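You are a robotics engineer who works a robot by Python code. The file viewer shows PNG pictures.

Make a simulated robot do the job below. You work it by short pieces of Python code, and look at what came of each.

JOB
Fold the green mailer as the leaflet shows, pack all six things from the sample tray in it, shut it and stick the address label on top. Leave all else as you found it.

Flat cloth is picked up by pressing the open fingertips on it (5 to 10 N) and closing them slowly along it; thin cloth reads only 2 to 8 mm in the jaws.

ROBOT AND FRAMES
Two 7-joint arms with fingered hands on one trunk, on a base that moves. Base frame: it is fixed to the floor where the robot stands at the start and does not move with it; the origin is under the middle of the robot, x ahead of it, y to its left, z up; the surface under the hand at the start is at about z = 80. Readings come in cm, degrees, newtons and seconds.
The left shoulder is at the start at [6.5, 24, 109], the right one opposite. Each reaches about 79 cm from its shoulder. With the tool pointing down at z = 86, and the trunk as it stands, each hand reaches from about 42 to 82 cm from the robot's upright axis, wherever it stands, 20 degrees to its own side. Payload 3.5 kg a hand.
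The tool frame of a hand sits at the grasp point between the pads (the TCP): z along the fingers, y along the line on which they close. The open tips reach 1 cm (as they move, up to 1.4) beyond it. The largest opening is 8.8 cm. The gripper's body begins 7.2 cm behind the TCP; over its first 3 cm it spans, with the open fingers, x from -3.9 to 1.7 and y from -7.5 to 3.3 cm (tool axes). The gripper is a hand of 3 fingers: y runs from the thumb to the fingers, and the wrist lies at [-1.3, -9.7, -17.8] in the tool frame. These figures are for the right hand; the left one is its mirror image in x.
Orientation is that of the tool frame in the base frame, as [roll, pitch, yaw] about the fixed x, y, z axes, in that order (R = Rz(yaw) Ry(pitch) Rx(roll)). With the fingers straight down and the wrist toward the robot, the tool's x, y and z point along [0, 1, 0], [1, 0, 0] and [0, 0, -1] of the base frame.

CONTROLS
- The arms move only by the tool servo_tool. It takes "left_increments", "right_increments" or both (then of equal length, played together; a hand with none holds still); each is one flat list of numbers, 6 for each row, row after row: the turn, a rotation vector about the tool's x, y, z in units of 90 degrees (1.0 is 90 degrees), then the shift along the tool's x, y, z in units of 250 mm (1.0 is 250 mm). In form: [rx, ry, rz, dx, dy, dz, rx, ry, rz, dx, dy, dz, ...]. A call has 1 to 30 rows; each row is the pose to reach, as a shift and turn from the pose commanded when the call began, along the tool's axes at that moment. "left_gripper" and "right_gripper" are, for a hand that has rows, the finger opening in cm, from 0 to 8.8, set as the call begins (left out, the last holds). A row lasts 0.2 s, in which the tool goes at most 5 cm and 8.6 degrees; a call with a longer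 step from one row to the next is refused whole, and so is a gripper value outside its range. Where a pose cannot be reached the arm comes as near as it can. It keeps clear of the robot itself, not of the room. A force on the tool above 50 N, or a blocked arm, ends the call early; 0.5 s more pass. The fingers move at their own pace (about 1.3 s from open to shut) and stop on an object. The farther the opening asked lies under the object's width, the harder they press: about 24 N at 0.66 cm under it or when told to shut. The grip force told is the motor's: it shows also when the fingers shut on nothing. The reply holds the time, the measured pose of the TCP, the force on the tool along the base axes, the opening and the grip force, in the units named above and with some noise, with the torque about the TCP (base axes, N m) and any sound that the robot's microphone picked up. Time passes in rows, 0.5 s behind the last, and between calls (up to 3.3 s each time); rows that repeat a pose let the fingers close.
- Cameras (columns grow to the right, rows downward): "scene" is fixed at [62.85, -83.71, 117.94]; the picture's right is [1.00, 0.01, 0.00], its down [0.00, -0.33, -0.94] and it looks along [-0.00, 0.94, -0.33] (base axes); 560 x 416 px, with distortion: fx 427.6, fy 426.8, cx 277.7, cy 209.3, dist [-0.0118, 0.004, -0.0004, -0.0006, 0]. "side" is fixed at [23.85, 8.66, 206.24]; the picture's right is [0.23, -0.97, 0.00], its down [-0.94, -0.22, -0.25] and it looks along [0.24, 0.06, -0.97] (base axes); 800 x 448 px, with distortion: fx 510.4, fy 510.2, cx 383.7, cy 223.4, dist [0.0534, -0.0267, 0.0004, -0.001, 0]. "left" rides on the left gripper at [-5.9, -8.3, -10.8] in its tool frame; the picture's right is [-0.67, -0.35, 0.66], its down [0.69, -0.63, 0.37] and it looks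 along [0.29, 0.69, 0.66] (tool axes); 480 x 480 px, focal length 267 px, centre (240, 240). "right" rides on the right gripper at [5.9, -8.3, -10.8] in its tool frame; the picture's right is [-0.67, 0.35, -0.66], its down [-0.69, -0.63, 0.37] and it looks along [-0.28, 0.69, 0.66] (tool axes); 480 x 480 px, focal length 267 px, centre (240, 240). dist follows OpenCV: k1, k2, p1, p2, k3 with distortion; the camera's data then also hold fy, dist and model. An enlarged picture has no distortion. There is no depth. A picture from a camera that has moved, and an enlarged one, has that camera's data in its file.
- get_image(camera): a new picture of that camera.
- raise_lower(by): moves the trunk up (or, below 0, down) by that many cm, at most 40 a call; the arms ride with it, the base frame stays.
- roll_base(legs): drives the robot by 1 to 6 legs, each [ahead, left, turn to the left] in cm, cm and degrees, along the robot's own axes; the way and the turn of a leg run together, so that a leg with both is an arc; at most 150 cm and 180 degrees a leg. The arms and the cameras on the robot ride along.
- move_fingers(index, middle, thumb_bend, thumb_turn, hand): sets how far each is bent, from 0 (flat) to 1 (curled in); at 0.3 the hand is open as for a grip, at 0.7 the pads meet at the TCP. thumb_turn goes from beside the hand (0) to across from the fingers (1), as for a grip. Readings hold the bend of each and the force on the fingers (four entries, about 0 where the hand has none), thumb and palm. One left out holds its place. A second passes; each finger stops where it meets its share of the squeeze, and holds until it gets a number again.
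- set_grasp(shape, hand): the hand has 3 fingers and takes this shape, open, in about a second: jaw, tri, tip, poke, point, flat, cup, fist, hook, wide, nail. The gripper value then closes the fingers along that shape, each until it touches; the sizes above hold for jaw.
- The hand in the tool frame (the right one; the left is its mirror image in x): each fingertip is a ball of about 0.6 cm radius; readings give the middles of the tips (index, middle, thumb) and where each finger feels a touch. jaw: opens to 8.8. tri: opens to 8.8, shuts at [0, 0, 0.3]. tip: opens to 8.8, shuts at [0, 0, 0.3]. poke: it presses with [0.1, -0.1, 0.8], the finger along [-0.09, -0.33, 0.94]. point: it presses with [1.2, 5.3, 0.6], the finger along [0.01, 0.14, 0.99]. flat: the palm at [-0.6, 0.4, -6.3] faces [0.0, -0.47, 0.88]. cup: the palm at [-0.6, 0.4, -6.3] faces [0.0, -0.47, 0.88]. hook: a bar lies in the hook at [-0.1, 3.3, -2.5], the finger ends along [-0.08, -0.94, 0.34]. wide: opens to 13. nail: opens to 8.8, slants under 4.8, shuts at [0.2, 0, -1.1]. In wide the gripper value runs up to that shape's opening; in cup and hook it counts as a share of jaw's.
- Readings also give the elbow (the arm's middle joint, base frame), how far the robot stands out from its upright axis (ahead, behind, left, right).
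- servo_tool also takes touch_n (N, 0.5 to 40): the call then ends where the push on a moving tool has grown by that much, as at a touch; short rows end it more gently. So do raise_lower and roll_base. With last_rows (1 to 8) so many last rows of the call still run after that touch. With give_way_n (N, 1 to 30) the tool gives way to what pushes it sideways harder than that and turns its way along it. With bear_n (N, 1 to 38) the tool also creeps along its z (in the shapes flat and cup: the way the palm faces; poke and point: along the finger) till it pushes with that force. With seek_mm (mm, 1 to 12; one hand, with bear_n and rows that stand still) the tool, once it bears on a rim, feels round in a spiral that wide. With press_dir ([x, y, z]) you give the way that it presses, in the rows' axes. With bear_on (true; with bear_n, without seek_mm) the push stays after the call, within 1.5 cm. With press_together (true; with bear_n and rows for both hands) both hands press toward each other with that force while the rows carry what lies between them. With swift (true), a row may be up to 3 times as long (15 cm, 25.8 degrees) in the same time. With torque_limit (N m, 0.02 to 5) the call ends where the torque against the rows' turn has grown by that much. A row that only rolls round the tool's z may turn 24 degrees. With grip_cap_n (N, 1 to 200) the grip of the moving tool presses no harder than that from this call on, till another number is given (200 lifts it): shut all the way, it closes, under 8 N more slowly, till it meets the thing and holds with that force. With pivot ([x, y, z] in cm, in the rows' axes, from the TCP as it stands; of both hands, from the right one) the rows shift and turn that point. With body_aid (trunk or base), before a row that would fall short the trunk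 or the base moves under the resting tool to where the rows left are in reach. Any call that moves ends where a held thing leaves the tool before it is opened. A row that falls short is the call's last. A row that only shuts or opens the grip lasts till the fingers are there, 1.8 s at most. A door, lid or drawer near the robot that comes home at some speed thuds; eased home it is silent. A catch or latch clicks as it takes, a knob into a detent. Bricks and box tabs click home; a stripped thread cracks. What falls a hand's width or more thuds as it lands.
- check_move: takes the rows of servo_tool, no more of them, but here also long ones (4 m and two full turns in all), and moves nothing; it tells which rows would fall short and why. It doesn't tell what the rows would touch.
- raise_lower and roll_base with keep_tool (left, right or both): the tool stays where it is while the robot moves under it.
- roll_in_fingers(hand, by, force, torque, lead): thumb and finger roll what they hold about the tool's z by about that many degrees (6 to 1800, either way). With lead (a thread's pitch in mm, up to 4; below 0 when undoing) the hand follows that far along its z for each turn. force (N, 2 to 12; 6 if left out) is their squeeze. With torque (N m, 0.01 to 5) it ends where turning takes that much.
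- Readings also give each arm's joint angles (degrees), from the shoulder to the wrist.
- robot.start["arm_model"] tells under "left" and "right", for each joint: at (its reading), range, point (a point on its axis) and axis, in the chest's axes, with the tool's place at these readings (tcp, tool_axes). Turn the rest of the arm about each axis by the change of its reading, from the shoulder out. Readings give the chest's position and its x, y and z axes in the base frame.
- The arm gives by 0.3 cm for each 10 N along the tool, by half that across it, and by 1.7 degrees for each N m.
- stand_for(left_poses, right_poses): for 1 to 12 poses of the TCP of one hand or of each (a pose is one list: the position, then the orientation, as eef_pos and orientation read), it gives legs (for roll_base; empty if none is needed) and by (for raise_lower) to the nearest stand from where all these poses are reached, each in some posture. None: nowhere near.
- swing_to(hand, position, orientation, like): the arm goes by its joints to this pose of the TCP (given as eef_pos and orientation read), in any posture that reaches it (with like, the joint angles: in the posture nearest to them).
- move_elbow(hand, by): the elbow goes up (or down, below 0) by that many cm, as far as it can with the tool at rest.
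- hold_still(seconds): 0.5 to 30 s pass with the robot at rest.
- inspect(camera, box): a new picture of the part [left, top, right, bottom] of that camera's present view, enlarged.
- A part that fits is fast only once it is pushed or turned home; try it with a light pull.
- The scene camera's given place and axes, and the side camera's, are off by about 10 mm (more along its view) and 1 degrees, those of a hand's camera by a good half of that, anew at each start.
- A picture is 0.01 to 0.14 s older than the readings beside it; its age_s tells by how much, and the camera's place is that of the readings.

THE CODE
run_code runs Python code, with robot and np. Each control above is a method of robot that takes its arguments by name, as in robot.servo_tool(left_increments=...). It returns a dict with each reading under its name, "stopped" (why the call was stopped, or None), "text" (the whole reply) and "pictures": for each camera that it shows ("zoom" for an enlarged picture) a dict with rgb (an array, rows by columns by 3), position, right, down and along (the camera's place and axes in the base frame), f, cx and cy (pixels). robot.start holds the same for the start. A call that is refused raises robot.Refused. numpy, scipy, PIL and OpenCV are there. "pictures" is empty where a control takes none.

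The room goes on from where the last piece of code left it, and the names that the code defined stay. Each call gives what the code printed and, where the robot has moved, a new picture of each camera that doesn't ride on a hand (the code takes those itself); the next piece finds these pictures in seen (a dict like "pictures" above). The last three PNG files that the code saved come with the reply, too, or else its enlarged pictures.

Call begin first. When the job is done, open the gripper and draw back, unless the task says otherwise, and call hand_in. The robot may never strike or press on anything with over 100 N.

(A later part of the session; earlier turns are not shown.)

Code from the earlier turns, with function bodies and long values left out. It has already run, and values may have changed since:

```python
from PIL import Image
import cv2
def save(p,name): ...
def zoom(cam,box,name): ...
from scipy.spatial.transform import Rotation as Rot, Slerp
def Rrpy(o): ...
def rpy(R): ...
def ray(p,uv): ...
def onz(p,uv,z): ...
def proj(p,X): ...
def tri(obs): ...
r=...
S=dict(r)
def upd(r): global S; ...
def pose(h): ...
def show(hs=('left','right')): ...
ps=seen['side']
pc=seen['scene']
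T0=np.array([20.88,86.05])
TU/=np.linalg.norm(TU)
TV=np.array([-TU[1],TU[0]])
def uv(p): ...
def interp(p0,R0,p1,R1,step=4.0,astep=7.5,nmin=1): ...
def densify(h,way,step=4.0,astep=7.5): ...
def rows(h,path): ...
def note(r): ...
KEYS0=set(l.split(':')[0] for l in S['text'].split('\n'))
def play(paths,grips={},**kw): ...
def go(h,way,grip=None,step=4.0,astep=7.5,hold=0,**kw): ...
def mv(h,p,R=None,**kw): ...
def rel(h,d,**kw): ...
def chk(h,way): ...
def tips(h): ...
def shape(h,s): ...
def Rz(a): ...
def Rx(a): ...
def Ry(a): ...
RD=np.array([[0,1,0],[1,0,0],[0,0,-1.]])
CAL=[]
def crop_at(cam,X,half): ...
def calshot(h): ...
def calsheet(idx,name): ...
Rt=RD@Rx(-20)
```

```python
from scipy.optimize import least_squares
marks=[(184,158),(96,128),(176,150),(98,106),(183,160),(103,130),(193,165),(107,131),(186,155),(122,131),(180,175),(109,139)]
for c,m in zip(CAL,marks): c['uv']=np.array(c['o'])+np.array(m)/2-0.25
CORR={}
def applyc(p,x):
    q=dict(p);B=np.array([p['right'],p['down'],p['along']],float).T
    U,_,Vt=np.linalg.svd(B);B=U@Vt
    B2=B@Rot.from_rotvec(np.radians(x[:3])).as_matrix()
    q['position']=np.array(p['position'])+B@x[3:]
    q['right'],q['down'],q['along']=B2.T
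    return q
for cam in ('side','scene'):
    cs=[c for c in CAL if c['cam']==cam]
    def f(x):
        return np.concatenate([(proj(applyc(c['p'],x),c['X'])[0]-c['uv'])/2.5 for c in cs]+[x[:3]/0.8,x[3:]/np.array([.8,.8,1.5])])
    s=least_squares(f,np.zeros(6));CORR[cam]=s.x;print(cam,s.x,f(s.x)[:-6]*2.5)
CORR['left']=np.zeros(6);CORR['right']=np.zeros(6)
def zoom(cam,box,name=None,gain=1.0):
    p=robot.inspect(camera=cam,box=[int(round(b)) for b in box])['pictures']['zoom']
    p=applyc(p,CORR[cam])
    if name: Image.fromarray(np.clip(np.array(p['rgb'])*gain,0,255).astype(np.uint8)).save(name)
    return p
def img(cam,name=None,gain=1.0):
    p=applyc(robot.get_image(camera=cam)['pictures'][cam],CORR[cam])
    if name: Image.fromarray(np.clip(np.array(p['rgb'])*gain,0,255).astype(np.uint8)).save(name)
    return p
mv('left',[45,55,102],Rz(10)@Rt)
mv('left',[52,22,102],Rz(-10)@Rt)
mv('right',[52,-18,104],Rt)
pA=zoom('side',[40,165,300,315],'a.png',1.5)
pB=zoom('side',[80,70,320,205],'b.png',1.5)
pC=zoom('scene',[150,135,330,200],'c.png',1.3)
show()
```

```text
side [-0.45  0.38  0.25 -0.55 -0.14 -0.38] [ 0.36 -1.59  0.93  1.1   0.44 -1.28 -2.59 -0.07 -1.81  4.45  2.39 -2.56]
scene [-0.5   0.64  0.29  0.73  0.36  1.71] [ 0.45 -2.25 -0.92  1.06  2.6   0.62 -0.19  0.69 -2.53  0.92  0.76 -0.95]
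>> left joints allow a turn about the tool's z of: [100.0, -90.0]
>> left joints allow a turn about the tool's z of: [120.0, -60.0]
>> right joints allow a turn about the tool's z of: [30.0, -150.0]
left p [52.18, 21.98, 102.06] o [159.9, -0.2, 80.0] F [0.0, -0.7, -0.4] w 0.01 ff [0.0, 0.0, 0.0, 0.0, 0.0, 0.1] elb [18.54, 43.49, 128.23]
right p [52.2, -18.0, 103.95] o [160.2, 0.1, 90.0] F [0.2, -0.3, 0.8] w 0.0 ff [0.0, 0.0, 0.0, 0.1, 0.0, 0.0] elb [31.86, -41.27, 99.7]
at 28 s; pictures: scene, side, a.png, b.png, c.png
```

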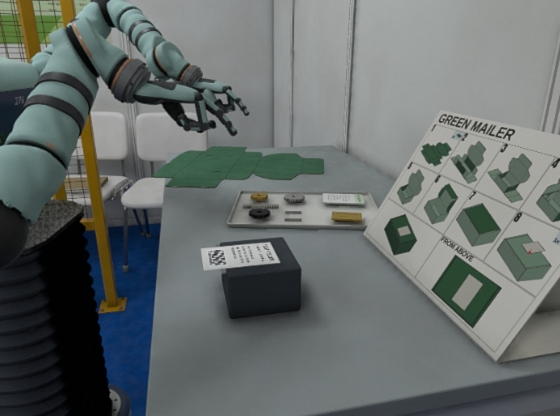

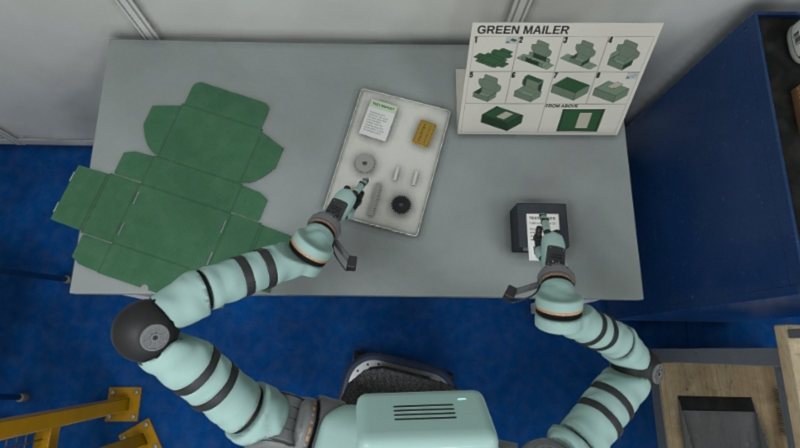

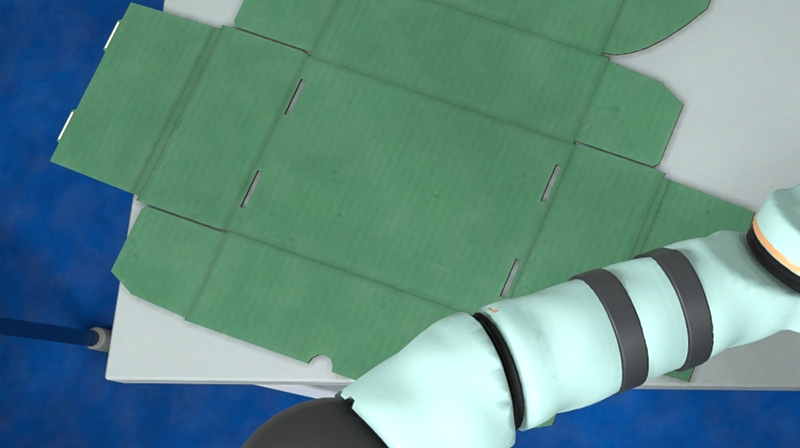

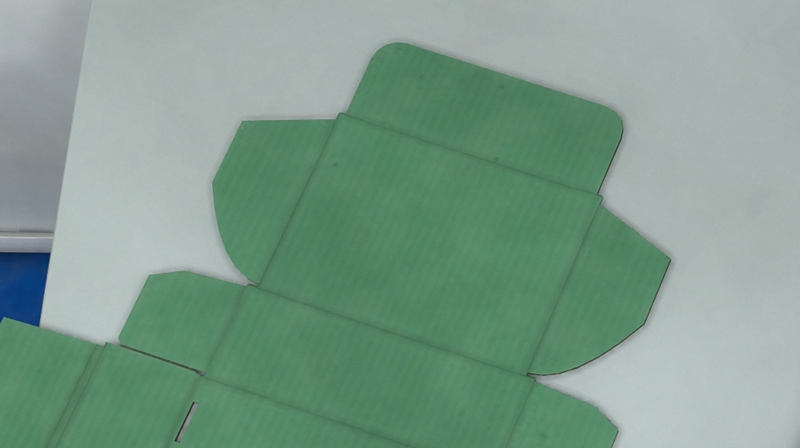

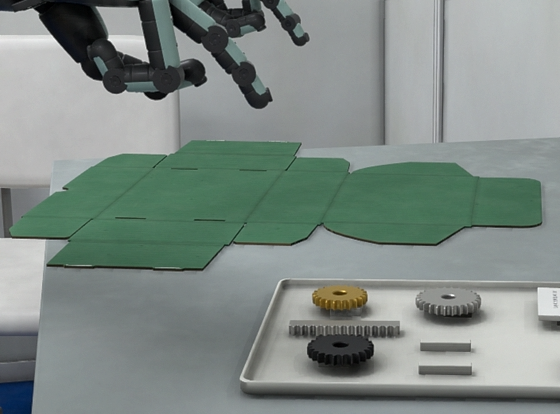

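```python
for a in [[(pA,(131,3)),(pC,(301,143))],[(pA,(51,160)),(pC,(192,141))],[(pB,(671,261)),(pC,(437,243))],[(pB,(242,121)),(pC,(456,163))],[(pA,(683,104)),(pC,(292,244))]]:
    print(tri(a))
ZT=80.0
P={n:onz(pA,q,80.3) for n,q in dict(BL=(308,55),BR=(576,143),FL=(226,231)).items()}
print(P)
ex=P['BR']-P['BL'];print(np.linalg.norm(ex),np.degrees(np.arctan2(ex[1],ex[0]))+90, np.linalg.norm(P['BL']-P['FL']))
# box frame: a = toward lid, b = to the left, z up
class Box: pass
BX=Box(); BX.c=(P['FL']+P['BR'])/2; BX.c[2]=ZT; BX.yaw=np.degrees(np.arctan2(ex[1],ex[0]))+90
def W(a,b,z=0): return BX.c+Rz(BX.yaw)@np.array([a,b,z],float)
def Bc(X): return Rz(-BX.yaw)@(np.array(X,float)-BX.c)
def ortho(ps_,z,ar,br,s=20,grid=5,gain=1.5):
    A=np.arange(ar[1],ar[0],-1/s);Bv=np.arange(br[1],br[0],-1/s)
    aa,bb=np.meshgrid(A,Bv,indexing='ij')
    X=(Rz(BX.yaw)@np.stack([aa.ravel(),bb.ravel(),np.full(aa.size,z)])).T+BX.c
    out=np.zeros(aa.shape+(3,),np.uint8)
    for p in ps_:
        u=proj(p,X).reshape(aa.shape+(2,)).astype(np.float32)
        im=cv2.remap(np.array(p['rgb']),u[...,0],u[...,1],cv2.INTER_CUBIC)
        m=(u[...,0]>1)&(u[...,1]>1)&(u[...,0]<p['rgb'].shape[1]-2)&(u[...,1]<p['rgb'].shape[0]-2)
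        out[m]=im[m]
    out=np.clip(out*gain,0,255).astype(np.uint8)
    if grid:
      for a in range(int(np.ceil(ar[0]/grid))*grid,int(ar[1])+1,grid):
        y=int(round((ar[1]-a)*s)); cv2.putText(out,str(a),(2,y+4),0,.45,(255,255,0),1)
        for b in range(int(np.ceil(br[0]/grid))*grid,int(br[1])+1,grid):
            x=int(round((br[1]-b)*s)); cv2.drawMarker(out,(x,y),(255,0,0),0,6,1)
            cv2.putText(out,str(b),(x-8,12),0,.45,(255,255,0),1)
    return out
print(BX.c,BX.yaw)
Image.fromarray(ortho([pA,pB],.3,(-20,42),(-32,32))).save('a.png')
pT=zoom('side',[40,20,400,320])
```

```text
(array([51.81, 95.39, 80.17]), [0.0064240364212312905, 0.006424036421216245])
(array([36.92, 96.92, 80.17]), [0.008887796859221858, 0.008887796859212857])
(array([68.26, 45.64, 80.31]), [0.16160713029835222, 0.16160713029834042])
(array([72.08, 82.72, 80.18]), [0.04818885228005178, 0.048188852280053276])
(array([53.83, 45.95, 80.2 ]), [0.09476287874167987, 0.09476287874166917])
{'BL': array([50.7 , 78.71, 80.3 ]), 'BR': array([48.33, 53.83, 80.3 ]), 'FL': array([34.4 , 80.24, 80.3 ])}
24.98456888606182 -5.457911559940399 16.37789583041756
[41.36 67.04 80.  ] -5.457911559940399
at 28 s; pictures: a.png
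```

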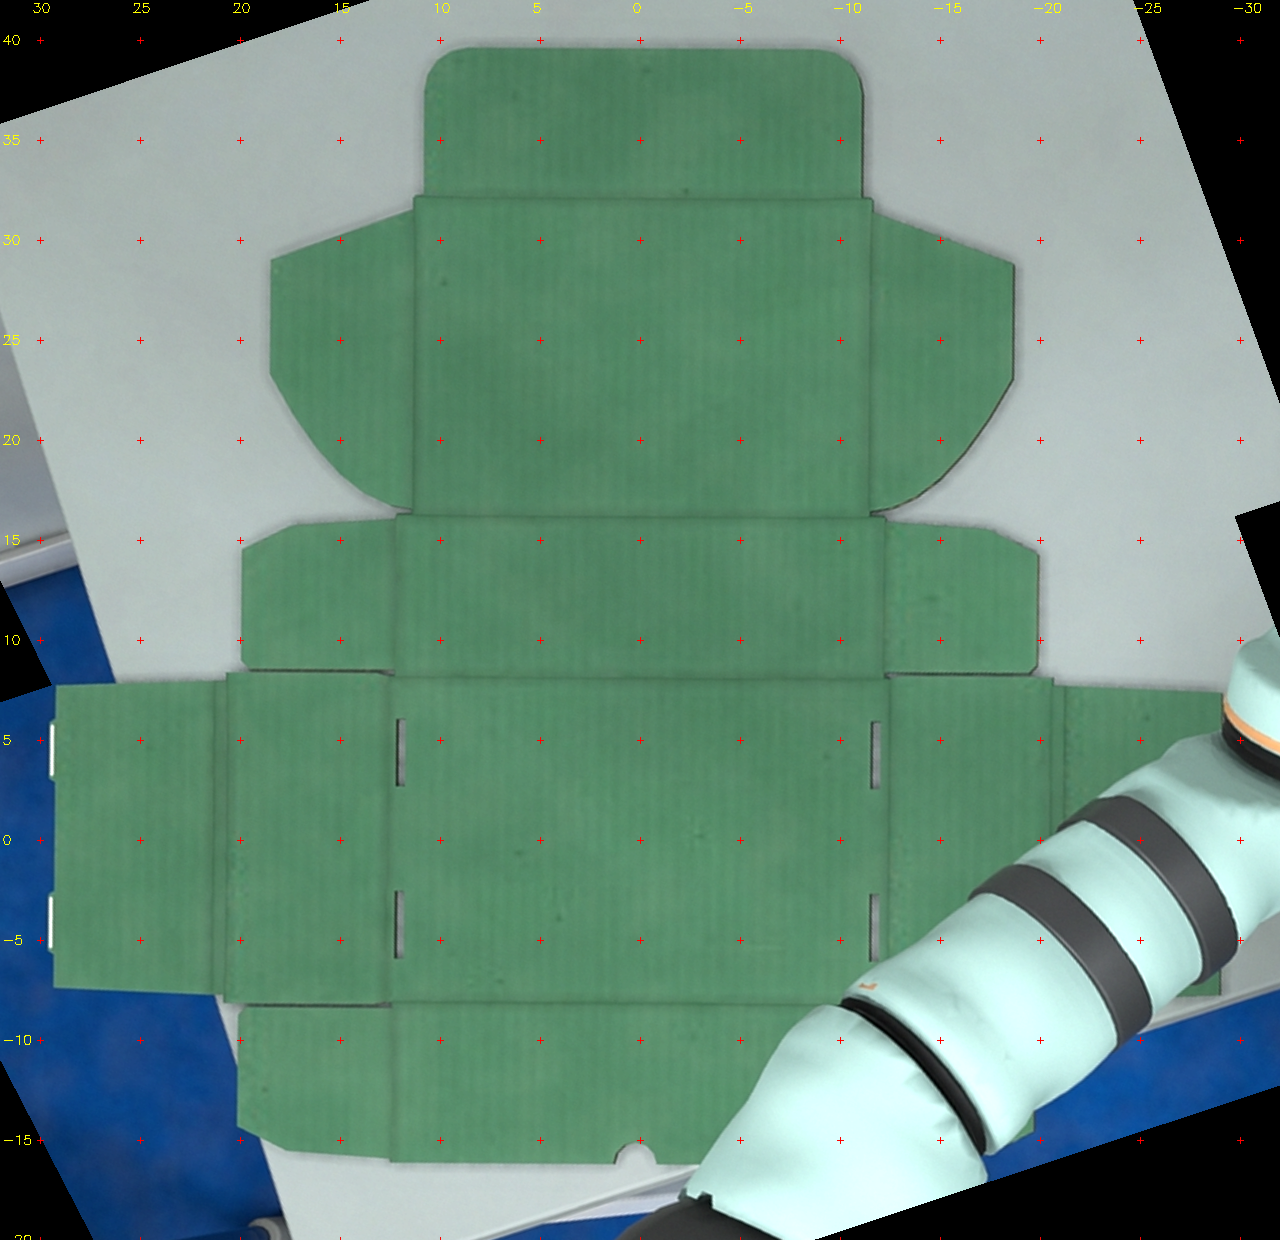

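```python
way=[([45,45,108],Rz(30)@Rt),([25,62,112],Rz(100)@Rt),([15,62,112],Rz(135)@Rt)]
print(chk('left',way))
```

```text
left hand would fall short: row 2, 3 (row 2: joint 1, 6 at its end (1 is at the shoulder); short by 1.6 cm and 5.0 degrees; another posture of the arm reaches the last pose; with body_aid the robot looks for a place from which the rows are in reach)
left fingertips at the last pose, as now bent (base frame): [[12.1, 66.2, 113.7], [15.8, 59.9, 116.3], [14.6, 64.3, 114.9]]
at 28 s; pictures: scene, side
```

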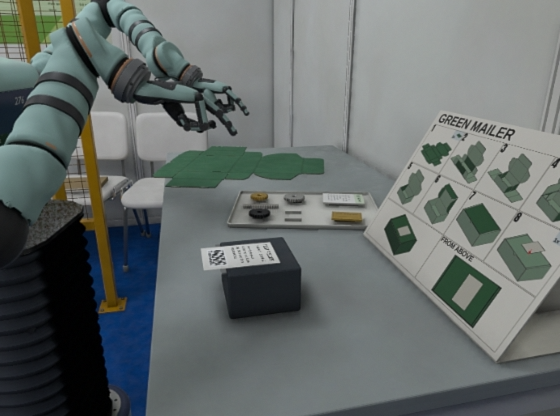

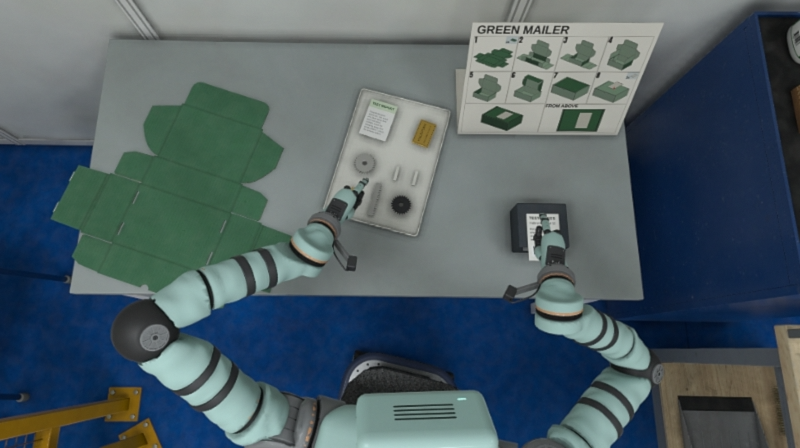

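```python
AM=robot.start['arm_model']
def chest(): return np.array(S['chest position'],float),np.array(S['chest axes'],float).T
_AM={h:dict(at=np.array(AM[h]['at']),pt=np.array(AM[h]['point']),ax=np.array(AM[h]['axis'])/np.linalg.norm(AM[h]['axis'],axis=1)[:,None],tcp=np.array(AM[h]['tcp']),R=Rot.from_matrix(np.array(AM[h]['tool_axes']).T).as_matrix(),rg=np.array(AM[h]['range'])) for h in AM}
def rod(a,t):
    K=np.array([[0,-a[2],a[1]],[a[2],0,-a[0]],[-a[1],a[0],0]]);return np.eye(3)+np.sin(t)*K+(1-np.cos(t))*K@K
def fk(h,q,ch=None):
    m=_AM[h];t,R=ch or chest();t=t.copy();pts=[];axs=[]
    for i in range(7):
        pts.append(t+R@m['pt'][i]);axs.append(R@m['ax'][i])
        Q=rod(m['ax'][i],np.radians(q[i]-m['at'][i]))
        t=t+R@(m['pt'][i]-Q@m['pt'][i]);R=R@Q
    return t+R@m['tcp'],R@m['R'],np.array(pts),np.array(axs)
for h in AM:
    p,R,pts,_=fk(h,S[h+'_joint angles']);print(p,pose(h)[0],rpy(R),pts[3],S[h+'_elbow'],S[h+'_joint angles'])
    print('wrist pts in tool',(pts[4:]-p)@R)
def ik(h,p,R,q0,ch=None,it=60,marg=4):
    m=_AM[h];q=np.array(q0,float);lo=m['rg'][:,0]+marg;hi=m['rg'][:,1]-marg
    for k in range(it):
        pp,RR,pts,ax=fk(h,q,ch)
        e=np.concatenate([p-pp,20*Rot.from_matrix(R@RR.T).as_rotvec()])
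        if np.linalg.norm(e)<0.02: break
        J=np.vstack([np.cross(ax,pp-pts).T,20*ax.T])
        free=np.ones(7,bool)
        for _ in range(3):
            Jf=J*free
            dq=np.degrees(Jf.T@np.linalg.solve(Jf@Jf.T+1.0*np.eye(6),e))
            bad=((q<=lo+1e-6)&(dq<0))|((q>=hi-1e-6)&(dq>0))
            if not bad.any(): break
            free&=~bad
        dq*=min(1,20/max(1e-9,np.abs(dq).max()))
        q=np.clip(q+dq,lo,hi)
    return q,np.linalg.norm(e)
def iks(h,p,R,n=30,ch=None,seed=0):
    rng=np.random.default_rng(seed);m=_AM[h];out=[]
    for k in range(n):
        q,e=ik(h,np.array(p,float),R,S[h+'_joint angles'] if k==0 else rng.uniform(m['rg'][:,0]*.8,m['rg'][:,1]*.8),ch)
        if e<0.1 and not any(np.abs(q-o).max()<15 for o in out): out.append(q)
    return out
for q in iks('left',[20,62,105],Rz(110)@Rt): print(q.round(),fk('left',q)[2][3])
```

```text
[ 51.94  21.75 102.39] [ 52.18  21.98 102.06] [159.83  -0.25  80.  ] [ 18.61  43.27 128.74] [18.54, 43.49, 128.23] [-18.6, 138.0, 32.2, 127.1, 57.2, -38.8, 105.7]
wrist pts in tool [[ 11.92 -18.59 -31.38]
 [  1.26  -9.69 -17.78]
 [  1.26  -6.38 -13.38]]
[ 51.84 -18.16 104.27] [ 52.2  -18.   103.95] [159.99   0.09  89.96] [ 31.95 -41.36  99.76] [31.86, -41.27, 99.7] [62.5, 49.5, -19.2, 132.2, 85.0, -135.5, 105.3]
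wrist pts in tool [[-16.45 -14.98  -6.86]
 [ -1.26  -9.69 -17.79]
 [ -1.27  -6.38 -13.39]]
[ 164.   36.  119.  131. -103.   23.  -40.] [ 23.33  26.61 138.34]
[146.  27. 113. 131. -30.  -2. -93.] [ 30.99  23.36 132.68]
[ 147.   28.  113.  131. -157.    2.   32.] [ 30.52  23.5  133.16]
[119.  19.  99. 132. -73. -36. -22.] [ 38.34  22.46 120.25]
[  62.   27.   68.  131.  -30. -115.   25.] [32.82 34.66 94.15]
[145.  27. 112. 131. 119.   3. 116.] [ 31.5   23.2  132.15]
[ 148.   28.  113.  131.   44.   -2. -168.] [ 30.3   23.6  133.38]
[134.  23. 107. 132.  94.  17. 139.] [ 34.93  22.37 127.62]
[  46.   35.   62.  131.   -3. -144.   52.] [26.31 40.11 90.67]
[ 147.   28.  113.  131.    9.   -2. -132.] [ 30.66  23.47 133.02]
[  40.   38.   60.  131.   15. -159.   69.] [23.55 42.1  90.13]
[ 94.  18.  85. 132.  83.  69. 137.] [ 39.6   25.75 107.51]
at 28 s; pictures: none, as the robot has not moved
```

```python
way=[([50,45,104],Rz(30)@Rt),([32,72,106],Rz(75)@Rt),([8,76,106],Rz(115)@Rt)]
t=chk('left',way);print(t)
if 'fall short' not in t:
    go('left',way)
    p1=img('left','a.png')
    show()
```

```text
every row is in reach
left fingertips at the last pose, as now bent (base frame): [[6.6, 80.8, 107.7], [7.9, 73.6, 110.3], [8.3, 78.1, 108.9]]
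>> left joints allow a turn about the tool's z of: [160.0, -10.0]
left p [7.91, 75.84, 106.05] o [160.4, -0.2, -154.9] F [0.3, -0.2, 0.3] w 0.01 ff [0.0, 0.1, 0.0, 0.0, 0.0, 0.0] elb [-4.07, 50.74, 98.93]
right p [52.01, -17.86, 103.95] o [160.2, 0.1, 90.0] F [0.3, 0.6, 0.1] w 0.0 ff [0.0, 0.1, 0.0, 0.0, 0.0, 0.0] elb [31.63, -41.09, 99.62]
at 33 s; pictures: scene, side, a.png
```

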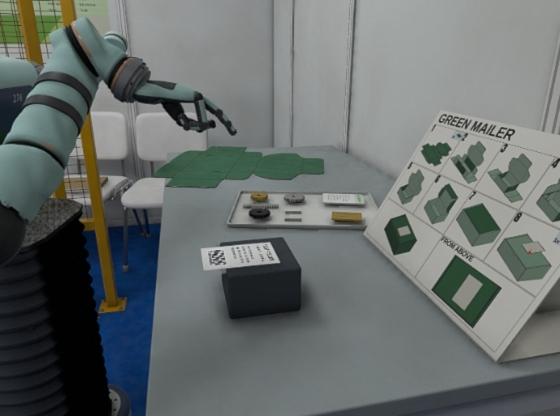

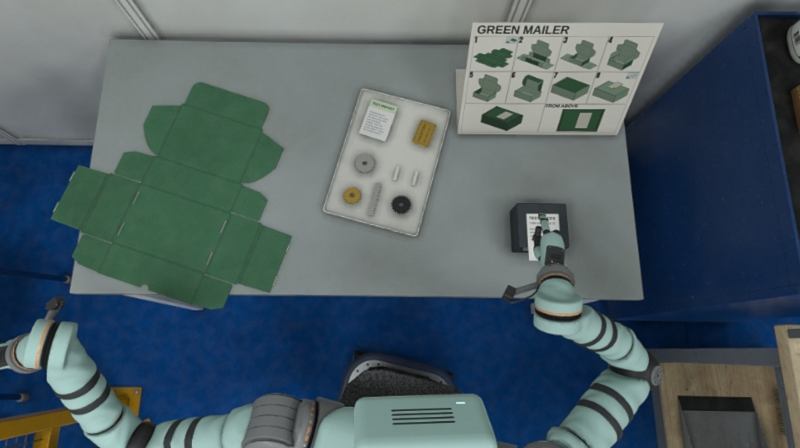

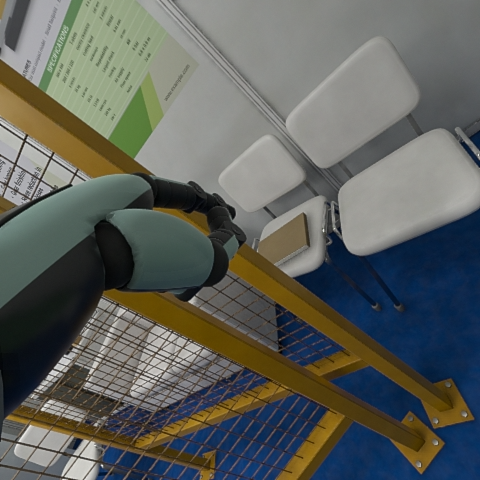

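```python
for n,q,z in [('post1',(446,402),0),('post2',(417,443),0),('post3',(207,465),0)]:
    X=onz(p1,q,z);print(n,X,uv(X))
X2=onz(p1,(417,443),0)
o,d=ray(p1,(340,422)); t=(X2[:2]-o[:2])@d[:2]/(d[:2]@d[:2]); zr=(o+t*d)[2];print('rail z',o+t*d)
for q in [(340,422),(292,478)]:
    X=onz(p1,q,zr);print(X,uv(X))
pA=zoom('side',[40,165,300,315],'a.png',1.5)
pT=img('side')
for n,q in dict(tFL=(69.5,292.5),tFR=(643,299),tBL=(110,40),).items(): print(n,onz(pT,q,80))
for q in [(106,378),(790,386),(163,5)]: print(onz(pA,q,80))
pS0=img('side');pC0=img('scene')
pTray0=zoom('side',[315,80,465,245]);pLab0=zoom('side',[490,190,590,275])
```

```text
post1 [-15.69 101.38   0.  ] [-22.91 -32.36]
post2 [-27.4   89.87   0.  ] [-14.22 -46.3 ]
post3 [-140.26   74.71    0.  ] [ -23.96 -159.75]
rail z [-29.01  85.59  40.65]
[-29.01  85.59  40.65] [-10.4 -48.8]
[-44.31  72.85  40.65] [ -1.29 -66.5 ]
tFL [20.53 85.83 80.  ]
tFR [ 50.01 -50.55  80.  ]
tBL [ 88.11 100.11  80.  ]
[20.52 85.76 80.  ]
[32.44 30.73 80.  ]
[52.29 92.72 80.  ]
at 33 s; pictures: a.png
```

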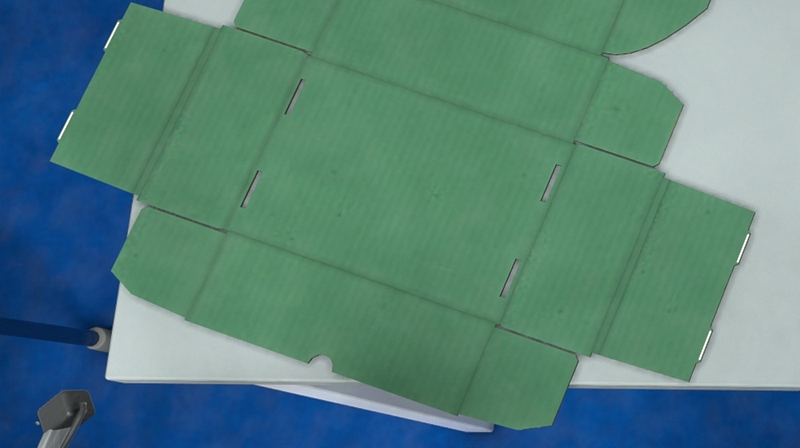

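```python
T0=np.array([20.52,85.8]);TH=12.2;TV=np.array([np.cos(np.radians(TH)),np.sin(np.radians(TH))]);TU=np.array([TV[1],-TV[0]])
def TW(u,v,z=80): return np.append(T0+u*TU+v*TV,z)
go('left',[([32,72,106],Rz(75)@Rt),([50,45,104],Rz(30)@Rt),([54,24,102],Rt)])
mv('right',[52,-22,104],Rt)
show()
def drive(x,y,hd):
    X,Y,H=S['robot x, y, heading'];d=Rz(-H)@np.array([x-X,y-Y,0])
    r=upd(robot.roll_base(legs=[[float(d[0]),float(d[1]),0.]]+([[0.,0.,float(hd-H)]] if abs(hd-H)>0.5 else [])));note(r);print(S['robot x, y, heading'],r['stopped'])
t=TW(43,-42);print(t)
```

```text
>> left joints allow a turn about the tool's z of: [30.0, -50.0]
OFF left 0.62 0.2
>> right joints allow a turn about the tool's z of: [40.0, -140.0]
left p [53.64, 24.13, 101.56] o [160.0, -0.4, 89.9] F [-0.5, 0.6, 0.2] w 0.01 ff [0.0, 0.1, 0.0, 0.0, 0.1, 0.0] elb [19.73, 43.48, 127.83]
right p [52.03, -22.01, 104.12] o [159.7, 0.1, 90.0] F [-0.4, 0.6, -0.3] w 0.0 ff [0.0, 0.1, 0.1, 0.1, 0.0, 0.0] elb [28.86, -43.53, 98.26]
[-11.44  34.9   80.  ]
at 39 s; pictures: scene, side
```

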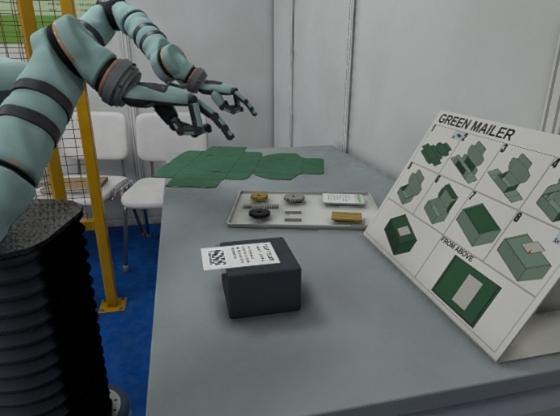

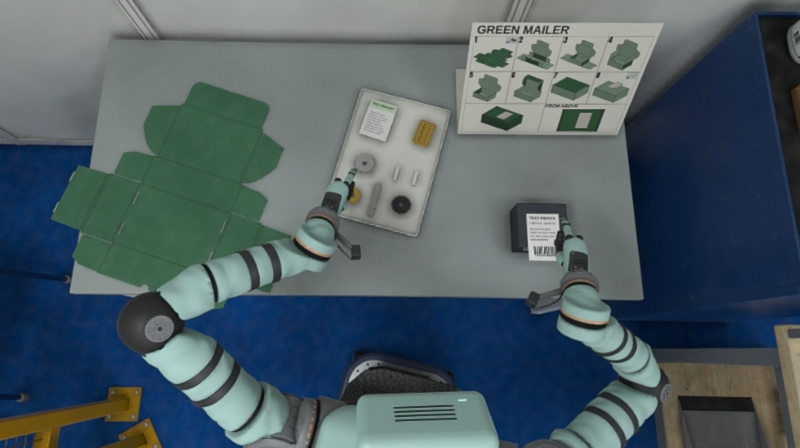

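```python
drive(t[0],t[1],TH)
show()
CAL2=len(CAL)
calshot('left');calshot('right')
for c in CAL[CAL2:]: c['p']=applyc(c['p'],CORR[c['cam']])
calsheet(range(CAL2,CAL2+4),'a.png')
print(S['chest position'],S['chest axes'],S['stands out'])
```

```text
[-11.44, 34.85, 12.4] None
left p [35.69, 70.2, 101.53] o [160.0, -0.3, 102.3] F [-0.1, -0.5, -0.5] w 0.01 ff [0.1, 0.0, 0.0, 0.1, 0.0, 0.1] elb [-1.57, 81.73, 128.01]
right p [44.0, 24.76, 103.97] o [159.8, 0.0, 102.4] F [-0.5, -0.3, -0.7] w 0.0 ff [0.1, 0.1, 0.0, 0.0, 0.0, 0.0] elb [26.19, -1.08, 98.56]
[-7.93, 35.75, 109.47] [[0.955, 0.2116, -0.208], [-0.2162, 0.9763, 0.0006], [0.2032, 0.0444, 0.9781]] [59.5, 25.8, 51.0, 51.0]
at 42 s; pictures: scene, side, a.png
```

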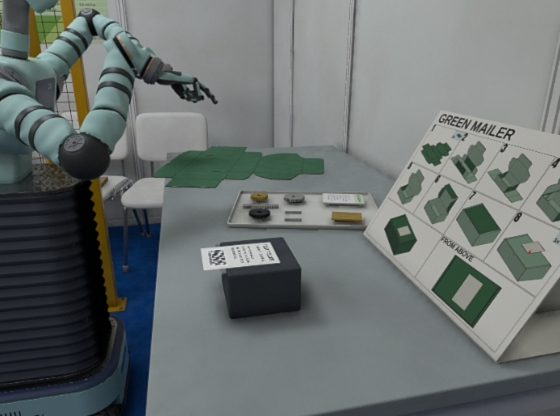

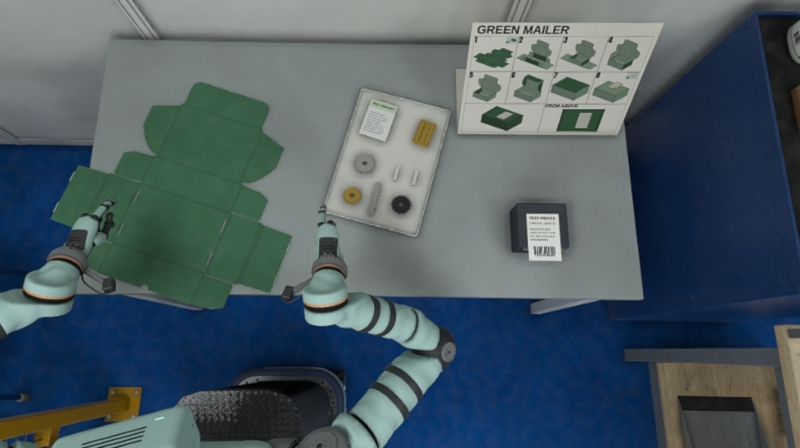

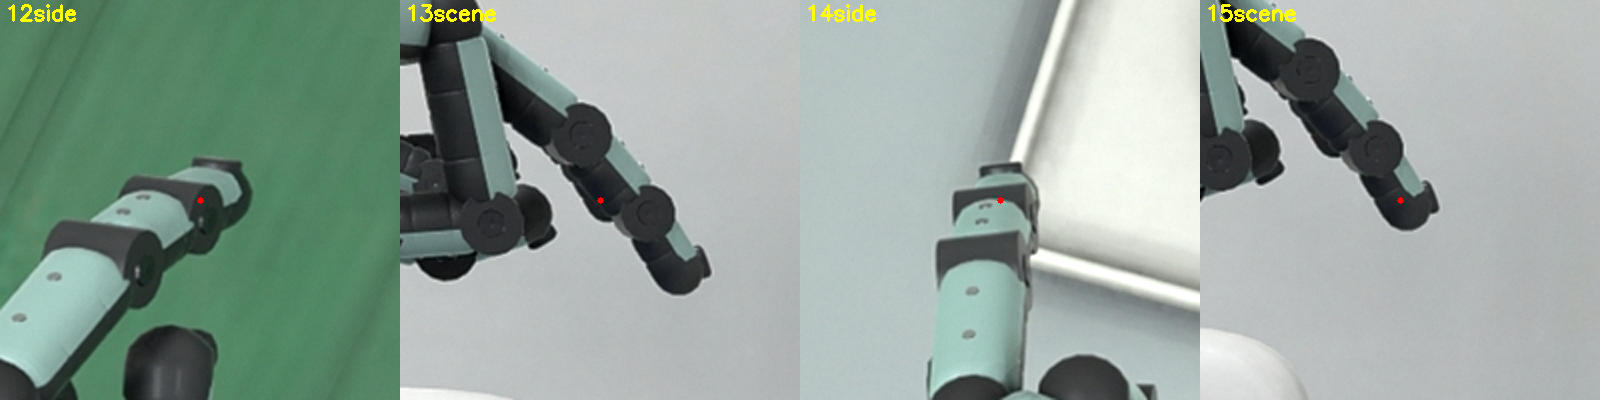

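```python
def Ori(az,tilt=0,roll=0): return Rz(BX.yaw+az)@RD@Rx(tilt)@Ry(roll)
def note(r):
    for l in r['text'].split('\n'):
        k=l.split(':')[0]
        if k not in KEYS0 and 'joints allow' not in l: print('>>',l)
shape('left','jaw')
R=Ori(-55,-1)
way=[(W(0,0,15),R),(W(0,0,2.5),R)]
print(chk('left',way+[(W(0,0,1),R),(TW(27,10,81),Rz(TH-BX.yaw)@R)]))
go('left',way,grip=8.8);show(['left'])
mv('left',W(0,0,0),R,touch_n=4,step=0.5);show(['left']);print(tips('left'))
```

```text
left hand would fall short: row 1, 2, 3, 4 (row 1: joint 1, 2 at its end (1 is at the shoulder); short by 1.4 cm and 11.0 degrees; another posture of the arm reaches the last pose; with body_aid the robot looks for a place from which the rows are in reach)
left fingertips at the last pose, as now bent (base frame): [[39.3, 57.8, 80.9], [40.1, 59.0, 80.7], [32.5, 64.8, 80.7]]
>> left hand out of reach, approached as far as the arm can: row 9 (row 9: joint 1, 2 at its end (1 is at the shoulder); short by 0.5 cm and 4.0 degrees)
OFF left 13.55 11.1
left p [40.69, 67.56, 96.02] o [176.2, -1.9, 40.2] F [0.0, -0.9, 0.4] w 8.81 ff [0.0, 0.1, 0.0, 0.1, 0.0, 0.1] elb [6.56, 81.85, 119.92]
>> left hand out of reach, approached as far as the arm can: row 2 (row 2: joint 1, 2 at its end (1 is at the shoulder); short by 0.5 cm and 0.0 degrees)
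Traceback (most recent call last):
  File "code18", line 12, in <module>
    mv('left',W(0,0,0),R,touch_n=4,step=0.5);show(['left']);print(tips('left'))
    ~~^^^^^^^^^^^^^^^^^^^^^^^^^^^^^^^^^^^^^^
  File "code8", line 47, in mv
    def mv(h,p,R=None,**kw): return go(h,[(p,R)],**kw)
                                    ~~^^^^^^^^^^^^^^^^
  File "code8", line 43, in go
    r=play({h:path},{h:grip},**kw)
  File "code8", line 38, in play
    r=upd(robot.servo_tool(**a,**kw)); note(r)
          ~~~~~~~~~~~~~~~~^^^^^^^^^^
Refused: row 1 steps farther than a row can; nothing moved
at 47 s; pictures: scene, side
```

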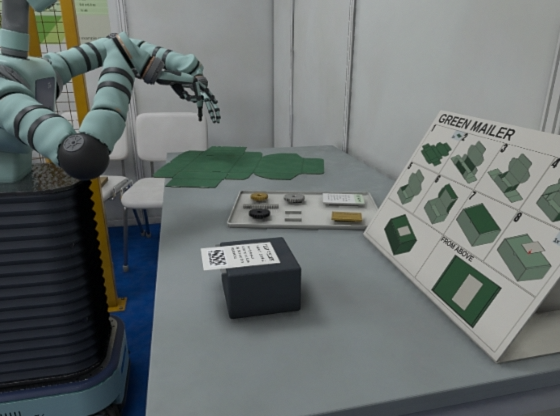

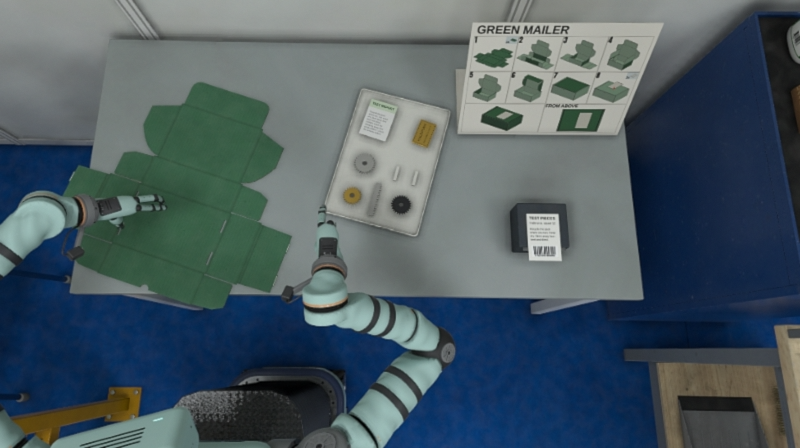

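```python
upd(robot.hold_still(seconds=0.5));show();print(S['left_joint angles'],S['right_joint angles'])
def margin(h,q): m=_AM[h]['rg'];return np.minimum(q-m[:,0],m[:,1]-q).min()
def lst(h,p,R,n=40):
    o=iks(h,p,R,n)
    o.sort(key=lambda q:-margin(h,q))
    for q in o[:10]:
        pts=fk(h,q)[2];print(q.round(),'m',round(margin(h,q)),'elb',pts[3].round(),'uv',uv(pts[3]).round())
    return o
for az in (-55,-20):
    print(az);lst('left',W(0,0,5),Ori(az,-1))
```

```text
left p [40.43, 67.44, 95.56] o [176.3, -1.7, 40.3] F [0.7, 0.1, -0.3] w 8.81 ff [0.0, 0.0, 0.0, 0.0, 0.1, 0.0] elb [6.18, 82.07, 119.6]
right p [44.08, 24.6, 104.02] o [159.8, 0.1, 102.4] F [-0.5, 0.1, 0.0] w 0.0 ff [0.0, 0.0, 0.1, 0.1, 0.0, 0.0] elb [26.07, -1.12, 98.68]
[-67.1, 146.0, 72.6, 82.6, 154.9, -47.6, -36.8] [54.6, 52.2, -10.4, 133.0, 82.6, -129.0, 94.9]
-55
[  61.   53.  -39.   80. -108.   82.  111.] m 56 elb [ 10.  83. 100.] uv [  1. -11.]
[ 55.  44. -22.  80. 111. -97. -17.] m 53 elb [10. 80. 96.] uv [  3. -12.]
[ 94.  64. -96.  81. -56.  49. 106.] m 51 elb [ 12.  83. 113.] uv [ 1. -9.]
[  52.   24.    4.   79.  101. -124.  -10.] m 40 elb [12. 73. 91.] uv [ 11. -11.]
[  56.   45.  -24.   80. -126.   95.  106.] m 38 elb [10. 81. 96.] uv [  3. -12.]
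[ 71.  60. -59.  80. 127. -68. -29.] m 37 elb [ 10.  84. 105.] uv [ -1. -11.]
[ 114.   57. -132.   80.  -12.   41.   81.] m 15 elb [ 14.  79. 119.] uv [ 5. -7.]
[105. -11. 115.  81.  81. 127.  13.] m 12 elb [ 22.  53. 108.] uv [33. -6.]
[  52.   30.   -4.   79. -153.  116.   92.] m 11 elb [11. 75. 92.] uv [  8. -12.]
[ 83. -13.  79.  81.  90. 154.  10.] m 10 elb [20. 54. 98.] uv [31. -7.]
-20
[  45.   32.   -7.   96.   79. -102.   21.] m 48 elb [ 8. 76. 89.] uv [  7. -15.]
[ 48.  45. -22.  96.  83. -87.  23.] m 48 elb [ 7. 81. 94.] uv [  2. -14.]
[ 74.  68. -68.  98.  90. -50.  26.] m 46 elb [  8.  86. 108.] uv [ -3. -12.]
[  45.   14.   10.   96.   72. -119.   15.] m 37 elb [ 9. 69. 86.] uv [ 15. -14.]
[ 104.   68. -111.   98.   96.  -25.   24.] m 36 elb [ 11.  83. 117.] uv [  0. -10.]
[  51.   -3.   28.   97.   59. -130.    4.] m 20 elb [12. 60. 87.] uv [ 23. -14.]
[  47.   43.  -19.   96. -150.   89.  151.] m 14 elb [ 7. 80. 93.] uv [  2. -14.]
[116. -17. 129.  97. 101.  95.  47.] m 6 elb [ 21.  48. 111.] uv [37. -8.]
[ 122.   58. -140.   97.  -50.    5.  168.] m 4 elb [ 13.  79. 123.] uv [ 6. -9.]
[124. -10. 143.  97. -33. -84. -87.] m 4 elb [ 21.  50. 116.] uv [35. -7.]
at 47 s; pictures: scene, side
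```

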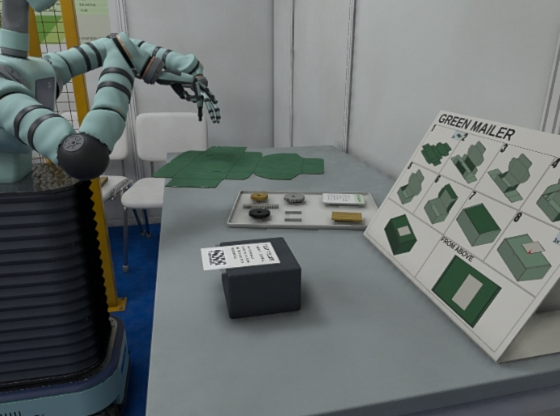

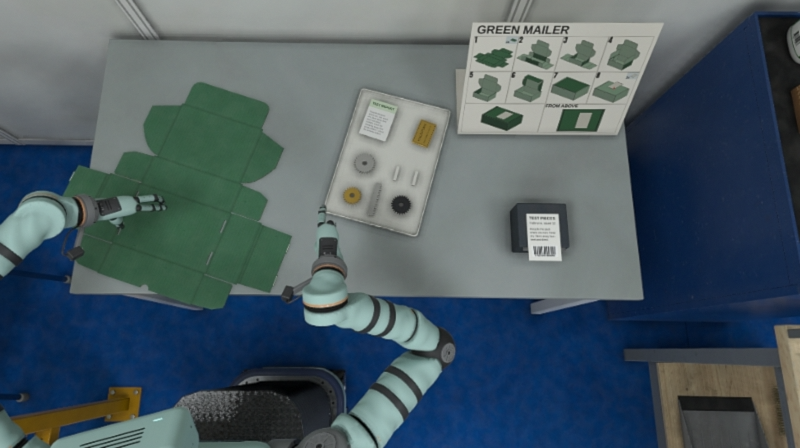

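```python
def swing(h,p,R,like=None):
    a=dict(hand=h,position=[float(x) for x in p],orientation=[float(x) for x in rpy(R)])
    if like is not None: a['like']=[float(x) for x in like]
    r=upd(robot.swing_to(**a));note(r);print(r['stopped'],S[h+'_joint angles']);return r
def simswing(h,q1,n=8):
    q0=np.array(S[h+'_joint angles'])
    for s in np.linspace(0,1,n):
        p,R,pts,_=fk(h,q0+(q1-q0)*s);print('tcp',uv(p).round(),p[2].round(),'elb',uv(pts[3]).round(),pts[3][2].round())
t=TW(65,-42);drive(t[0],t[1],TH)
rel('left',[0,0,10])
pt=TW(45,14,104);R=Rz(TH-40)@RD
q,e=ik('left',pt,R,[60,55,-45,90,110,-80,0]);print(q,e)
simswing('left',q)
```

```text
[-6.53, 13.47, 12.4] None
[ 80.08  69.72 -41.47 100.82 114.67 -87.9   34.88] 0.0001918536581334749
tcp [44. 15.] 106.0 elb [ 24. -16.] 123.0
tcp [33. 14.] 111.0 elb [ 20. -22.] 126.0
tcp [24. 11.] 114.0 elb [ 17. -27.] 125.0
tcp [19.  8.] 112.0 elb [ 14. -30.] 121.0
tcp [19.  8.] 108.0 elb [ 12. -29.] 116.0
tcp [24. 10.] 104.0 elb [ 12. -25.] 112.0
tcp [34. 13.] 103.0 elb [ 15. -19.] 110.0
tcp [45. 14.] 104.0 elb [ 19. -12.] 112.0
at 51 s; pictures: scene, side
```

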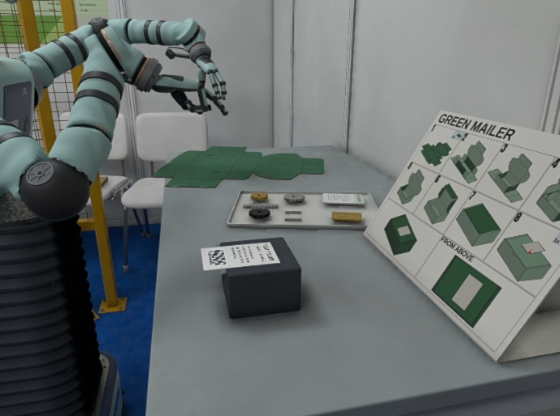

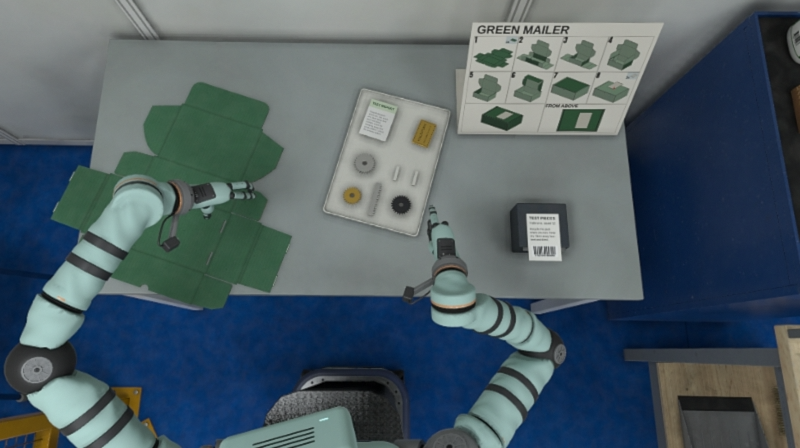

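```python
pt=TW(48,14,102);R=Rz(TH-40)@RD
q,e=ik('left',pt,R,[65,50,-40,90,110,-90,0]);print(q,e)
swing('left',pt,R,q);show()
t=TW(43,-42);drive(t[0],t[1],TH);show()
def ok(h,way):
    t=chk(h,way)
    if 'fall short' in t: print(t.split('\n')[0]);return False
    return True
R=Ori(-55,-1)
way=[(W(0,0,15),R),(W(0,0,2.5),R)]
print(ok('left',way+[(W(0,0,1),R),(TW(27,10,81),Rz(TH-BX.yaw)@R)]))
```

```text
[ 76.99  63.37 -38.45 102.54 108.81 -90.77  40.25] 0.01840705287215611
None [78.7, 64.4, -40.2, 103.3, 109.7, -90.1, 40.8]
left p [44.29, 41.85, 101.95] o [-179.7, 0.0, 62.0] F [-0.3, 0.3, -0.1] w 8.81 ff [0.1, 0.0, 0.1, 0.0, 0.0, 0.1] elb [14.58, 63.33, 109.45]
right p [48.94, 3.22, 104.01] o [159.8, 0.1, 102.5] F [-0.3, -0.4, 1.1] w 0.0 ff [0.0, 0.0, 0.0, 0.0, 0.0, 0.0] elb [30.94, -22.64, 98.31]
[-11.51, 34.49, 12.5] None
left p [39.38, 63.37, 101.98] o [-179.8, 0.1, 62.0] F [-0.4, 0.1, 0.1] w 8.81 ff [0.1, 0.0, 0.0, 0.0, 0.1, 0.1] elb [9.66, 84.61, 109.57]
right p [43.89, 24.63, 104.05] o [159.6, 0.3, 102.6] F [0.2, 0.8, 0.1] w 0.0 ff [0.0, 0.0, 0.0, 0.0, 0.0, 0.0] elb [26.05, -1.33, 98.31]
True
at 57 s; pictures: scene, side
```

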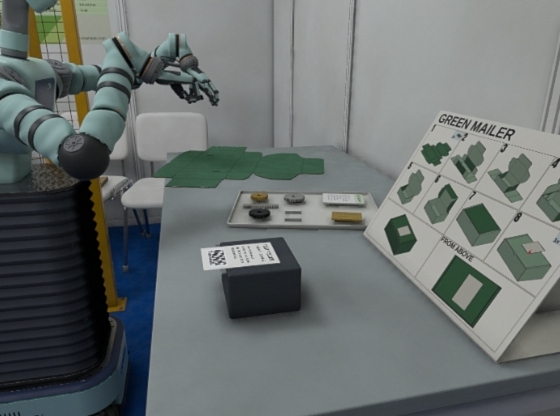

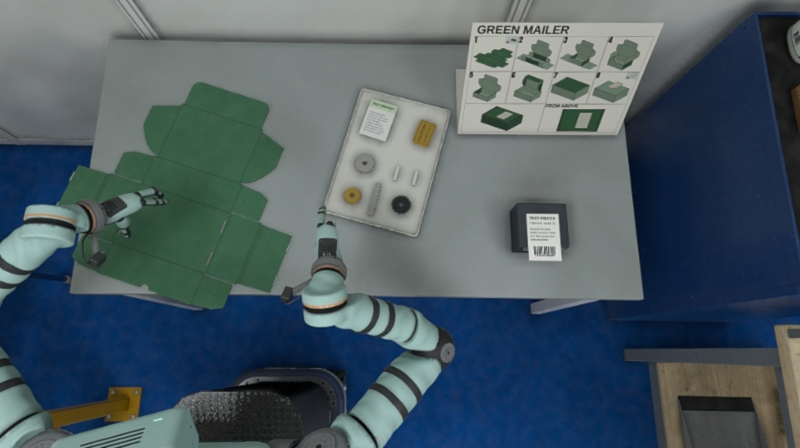

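```python
class Abort(Exception): pass
def play(paths,grips={},check=True,**kw):
    n=max(len(v) for v in paths.values())
    paths={h:v+[v[-1]]*(n-len(v)) for h,v in paths.items()}
    if check:
        idx=sorted(set(np.linspace(0,n-1,min(n,30)).round().astype(int)))
        t=robot.check_move(**{h+'_increments':rows(h,[v[i] for i in idx]) for h,v in paths.items()})['text']
        if 'fall short' in t: raise Abort('of %d: '%len(idx)+t.split('fingertips')[0])
    for i in range(0,n,30):
        a={h+'_increments':rows(h,v[i:i+30]) for h,v in paths.items()}
        for h,g in grips.items():
            if g is not None: a[h+'_gripper']=g
        r=upd(robot.servo_tool(**a,**kw)); note(r)
        if r['stopped']: print('STOPPED',r['stopped']); break
        if 'out of reach' in r['text']: raise Abort('reach')
    return r
def go(h,way,grip=None,step=3.5,astep=6.5,hold=0,quiet=False,**kw):
    path=densify(h,way,step,astep); path+= [path[-1]]*hold
    r=play({h:path},{h:grip},**kw)
    e=np.linalg.norm(pose(h)[0]-path[-1][0]); a=np.degrees(Rot.from_matrix(pose(h)[1].T@path[-1][1]).magnitude())
    if (e>0.4 or a>2) and not quiet: print('OFF',h,round(e,2),round(a,1))
    return r
go('left',way,grip=8.8);show(['left'])
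mv('left',W(0,0,0),R,touch_n=4,step=0.3);show(['left']);print(tips('left'))
```

```text
left p [41.44, 66.93, 82.63] o [178.8, -0.1, 29.4] F [-0.2, 0.3, -0.2] w 8.81 ff [0.0, 0.0, 0.0, 0.0, 0.0, 0.0] elb [9.18, 81.67, 97.07]
>> stopped in row 7 (left hand): the force on the tool changed by as much as was asked; the commanded pose now lies on the row's line, as far along as the tool got
STOPPED stopped in row 7 (left hand): the force on the tool changed by as much as was asked; the commanded pose now lies on the row's line, as far along as the tool got
OFF left 1.21 0.3
left p [41.43, 67.04, 81.21] o [178.8, -0.1, 29.4] F [-1.0, -0.4, -0.3] w 8.81 ff [0.1, 0.0, 0.0, 0.0, 0.1, 0.1] elb [8.82, 81.56, 96.8]
STOP: stopped in row 7 (left hand): the force on the tool changed by as much as was asked; the commanded pose now lies on the row's line, as far along as the tool got
[[43.43 62.41 81.16]
 [44.67 63.14 81.08]
 [38.98 71.36 81.03]]
at 62 s; pictures: scene, side
```

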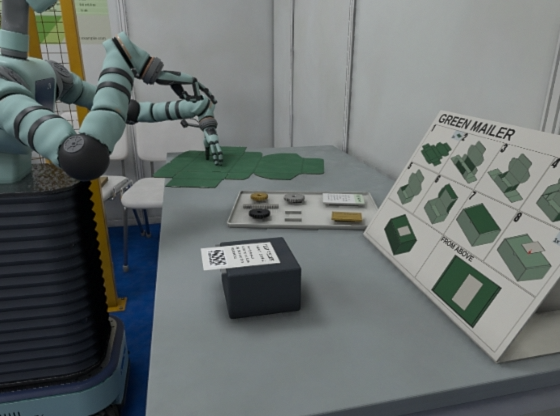

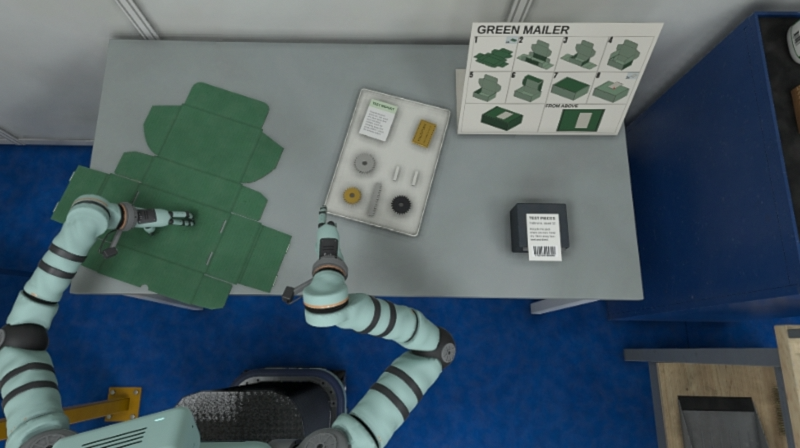

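```python
p,R=pose('left')
r=go('left',[(p,R)],hold=6,bear_n=6,quiet=True);show(['left']);print(tips('left'),S['left_bend'])
p,R=pose('left')
tgt=TW(27,10,p[2]);R2=Rz(TH-BX.yaw)@R
r=go('left',[(tgt,R2)],step=0.6,astep=1.2,hold=2,bear_n=6,bear_on=True);show(['left']);print(tips('left'))
pA=zoom('side',[40,70,340,330],'a.png',1.5)
```

```text
>> left_mean force: [-0.27, 0.95, 5.47]
>> left_touch: [-, [0.76, 5.26, 0.98], [0.03, -5.0, 0.69]]
>> right_mean force: [-0.07, 0.19, 0.29]
left p [41.28, 67.02, 81.07] o [178.8, -0.1, 29.4] F [-0.6, 0.9, 6.0] w 8.17 ff [0.0, 5.6, 0.0, 0.1, 0.4, 0.0] elb [8.95, 81.37, 96.78]
[[43.28 62.39 81.02]
 [44.52 63.12 80.94]
 [38.83 71.34 80.89]] [0.3, 0.3, 0.35, 0.97]
>> left_mean force: [1.46, 0.89, 5.93]
>> left_still pressing with: 6
>> left_touch: [-, [0.73, 5.35, 0.9], [-0.23, -5.32, 0.68]]
>> right_mean force: [-0.11, -0.22, 0.1]
left p [36.12, 61.55, 81.13] o [178.6, -0.3, 47.2] F [0.1, 2.0, 6.9] w 7.79 ff [0.0, 4.7, 0.0, 0.0, 2.3, 0.0] elb [4.5, 83.78, 95.95]
[[39.44 57.76 81.1 ]
 [40.54 58.81 80.97]
 [32.59 64.83 80.94]]
at 67 s; pictures: scene, side, a.png
```

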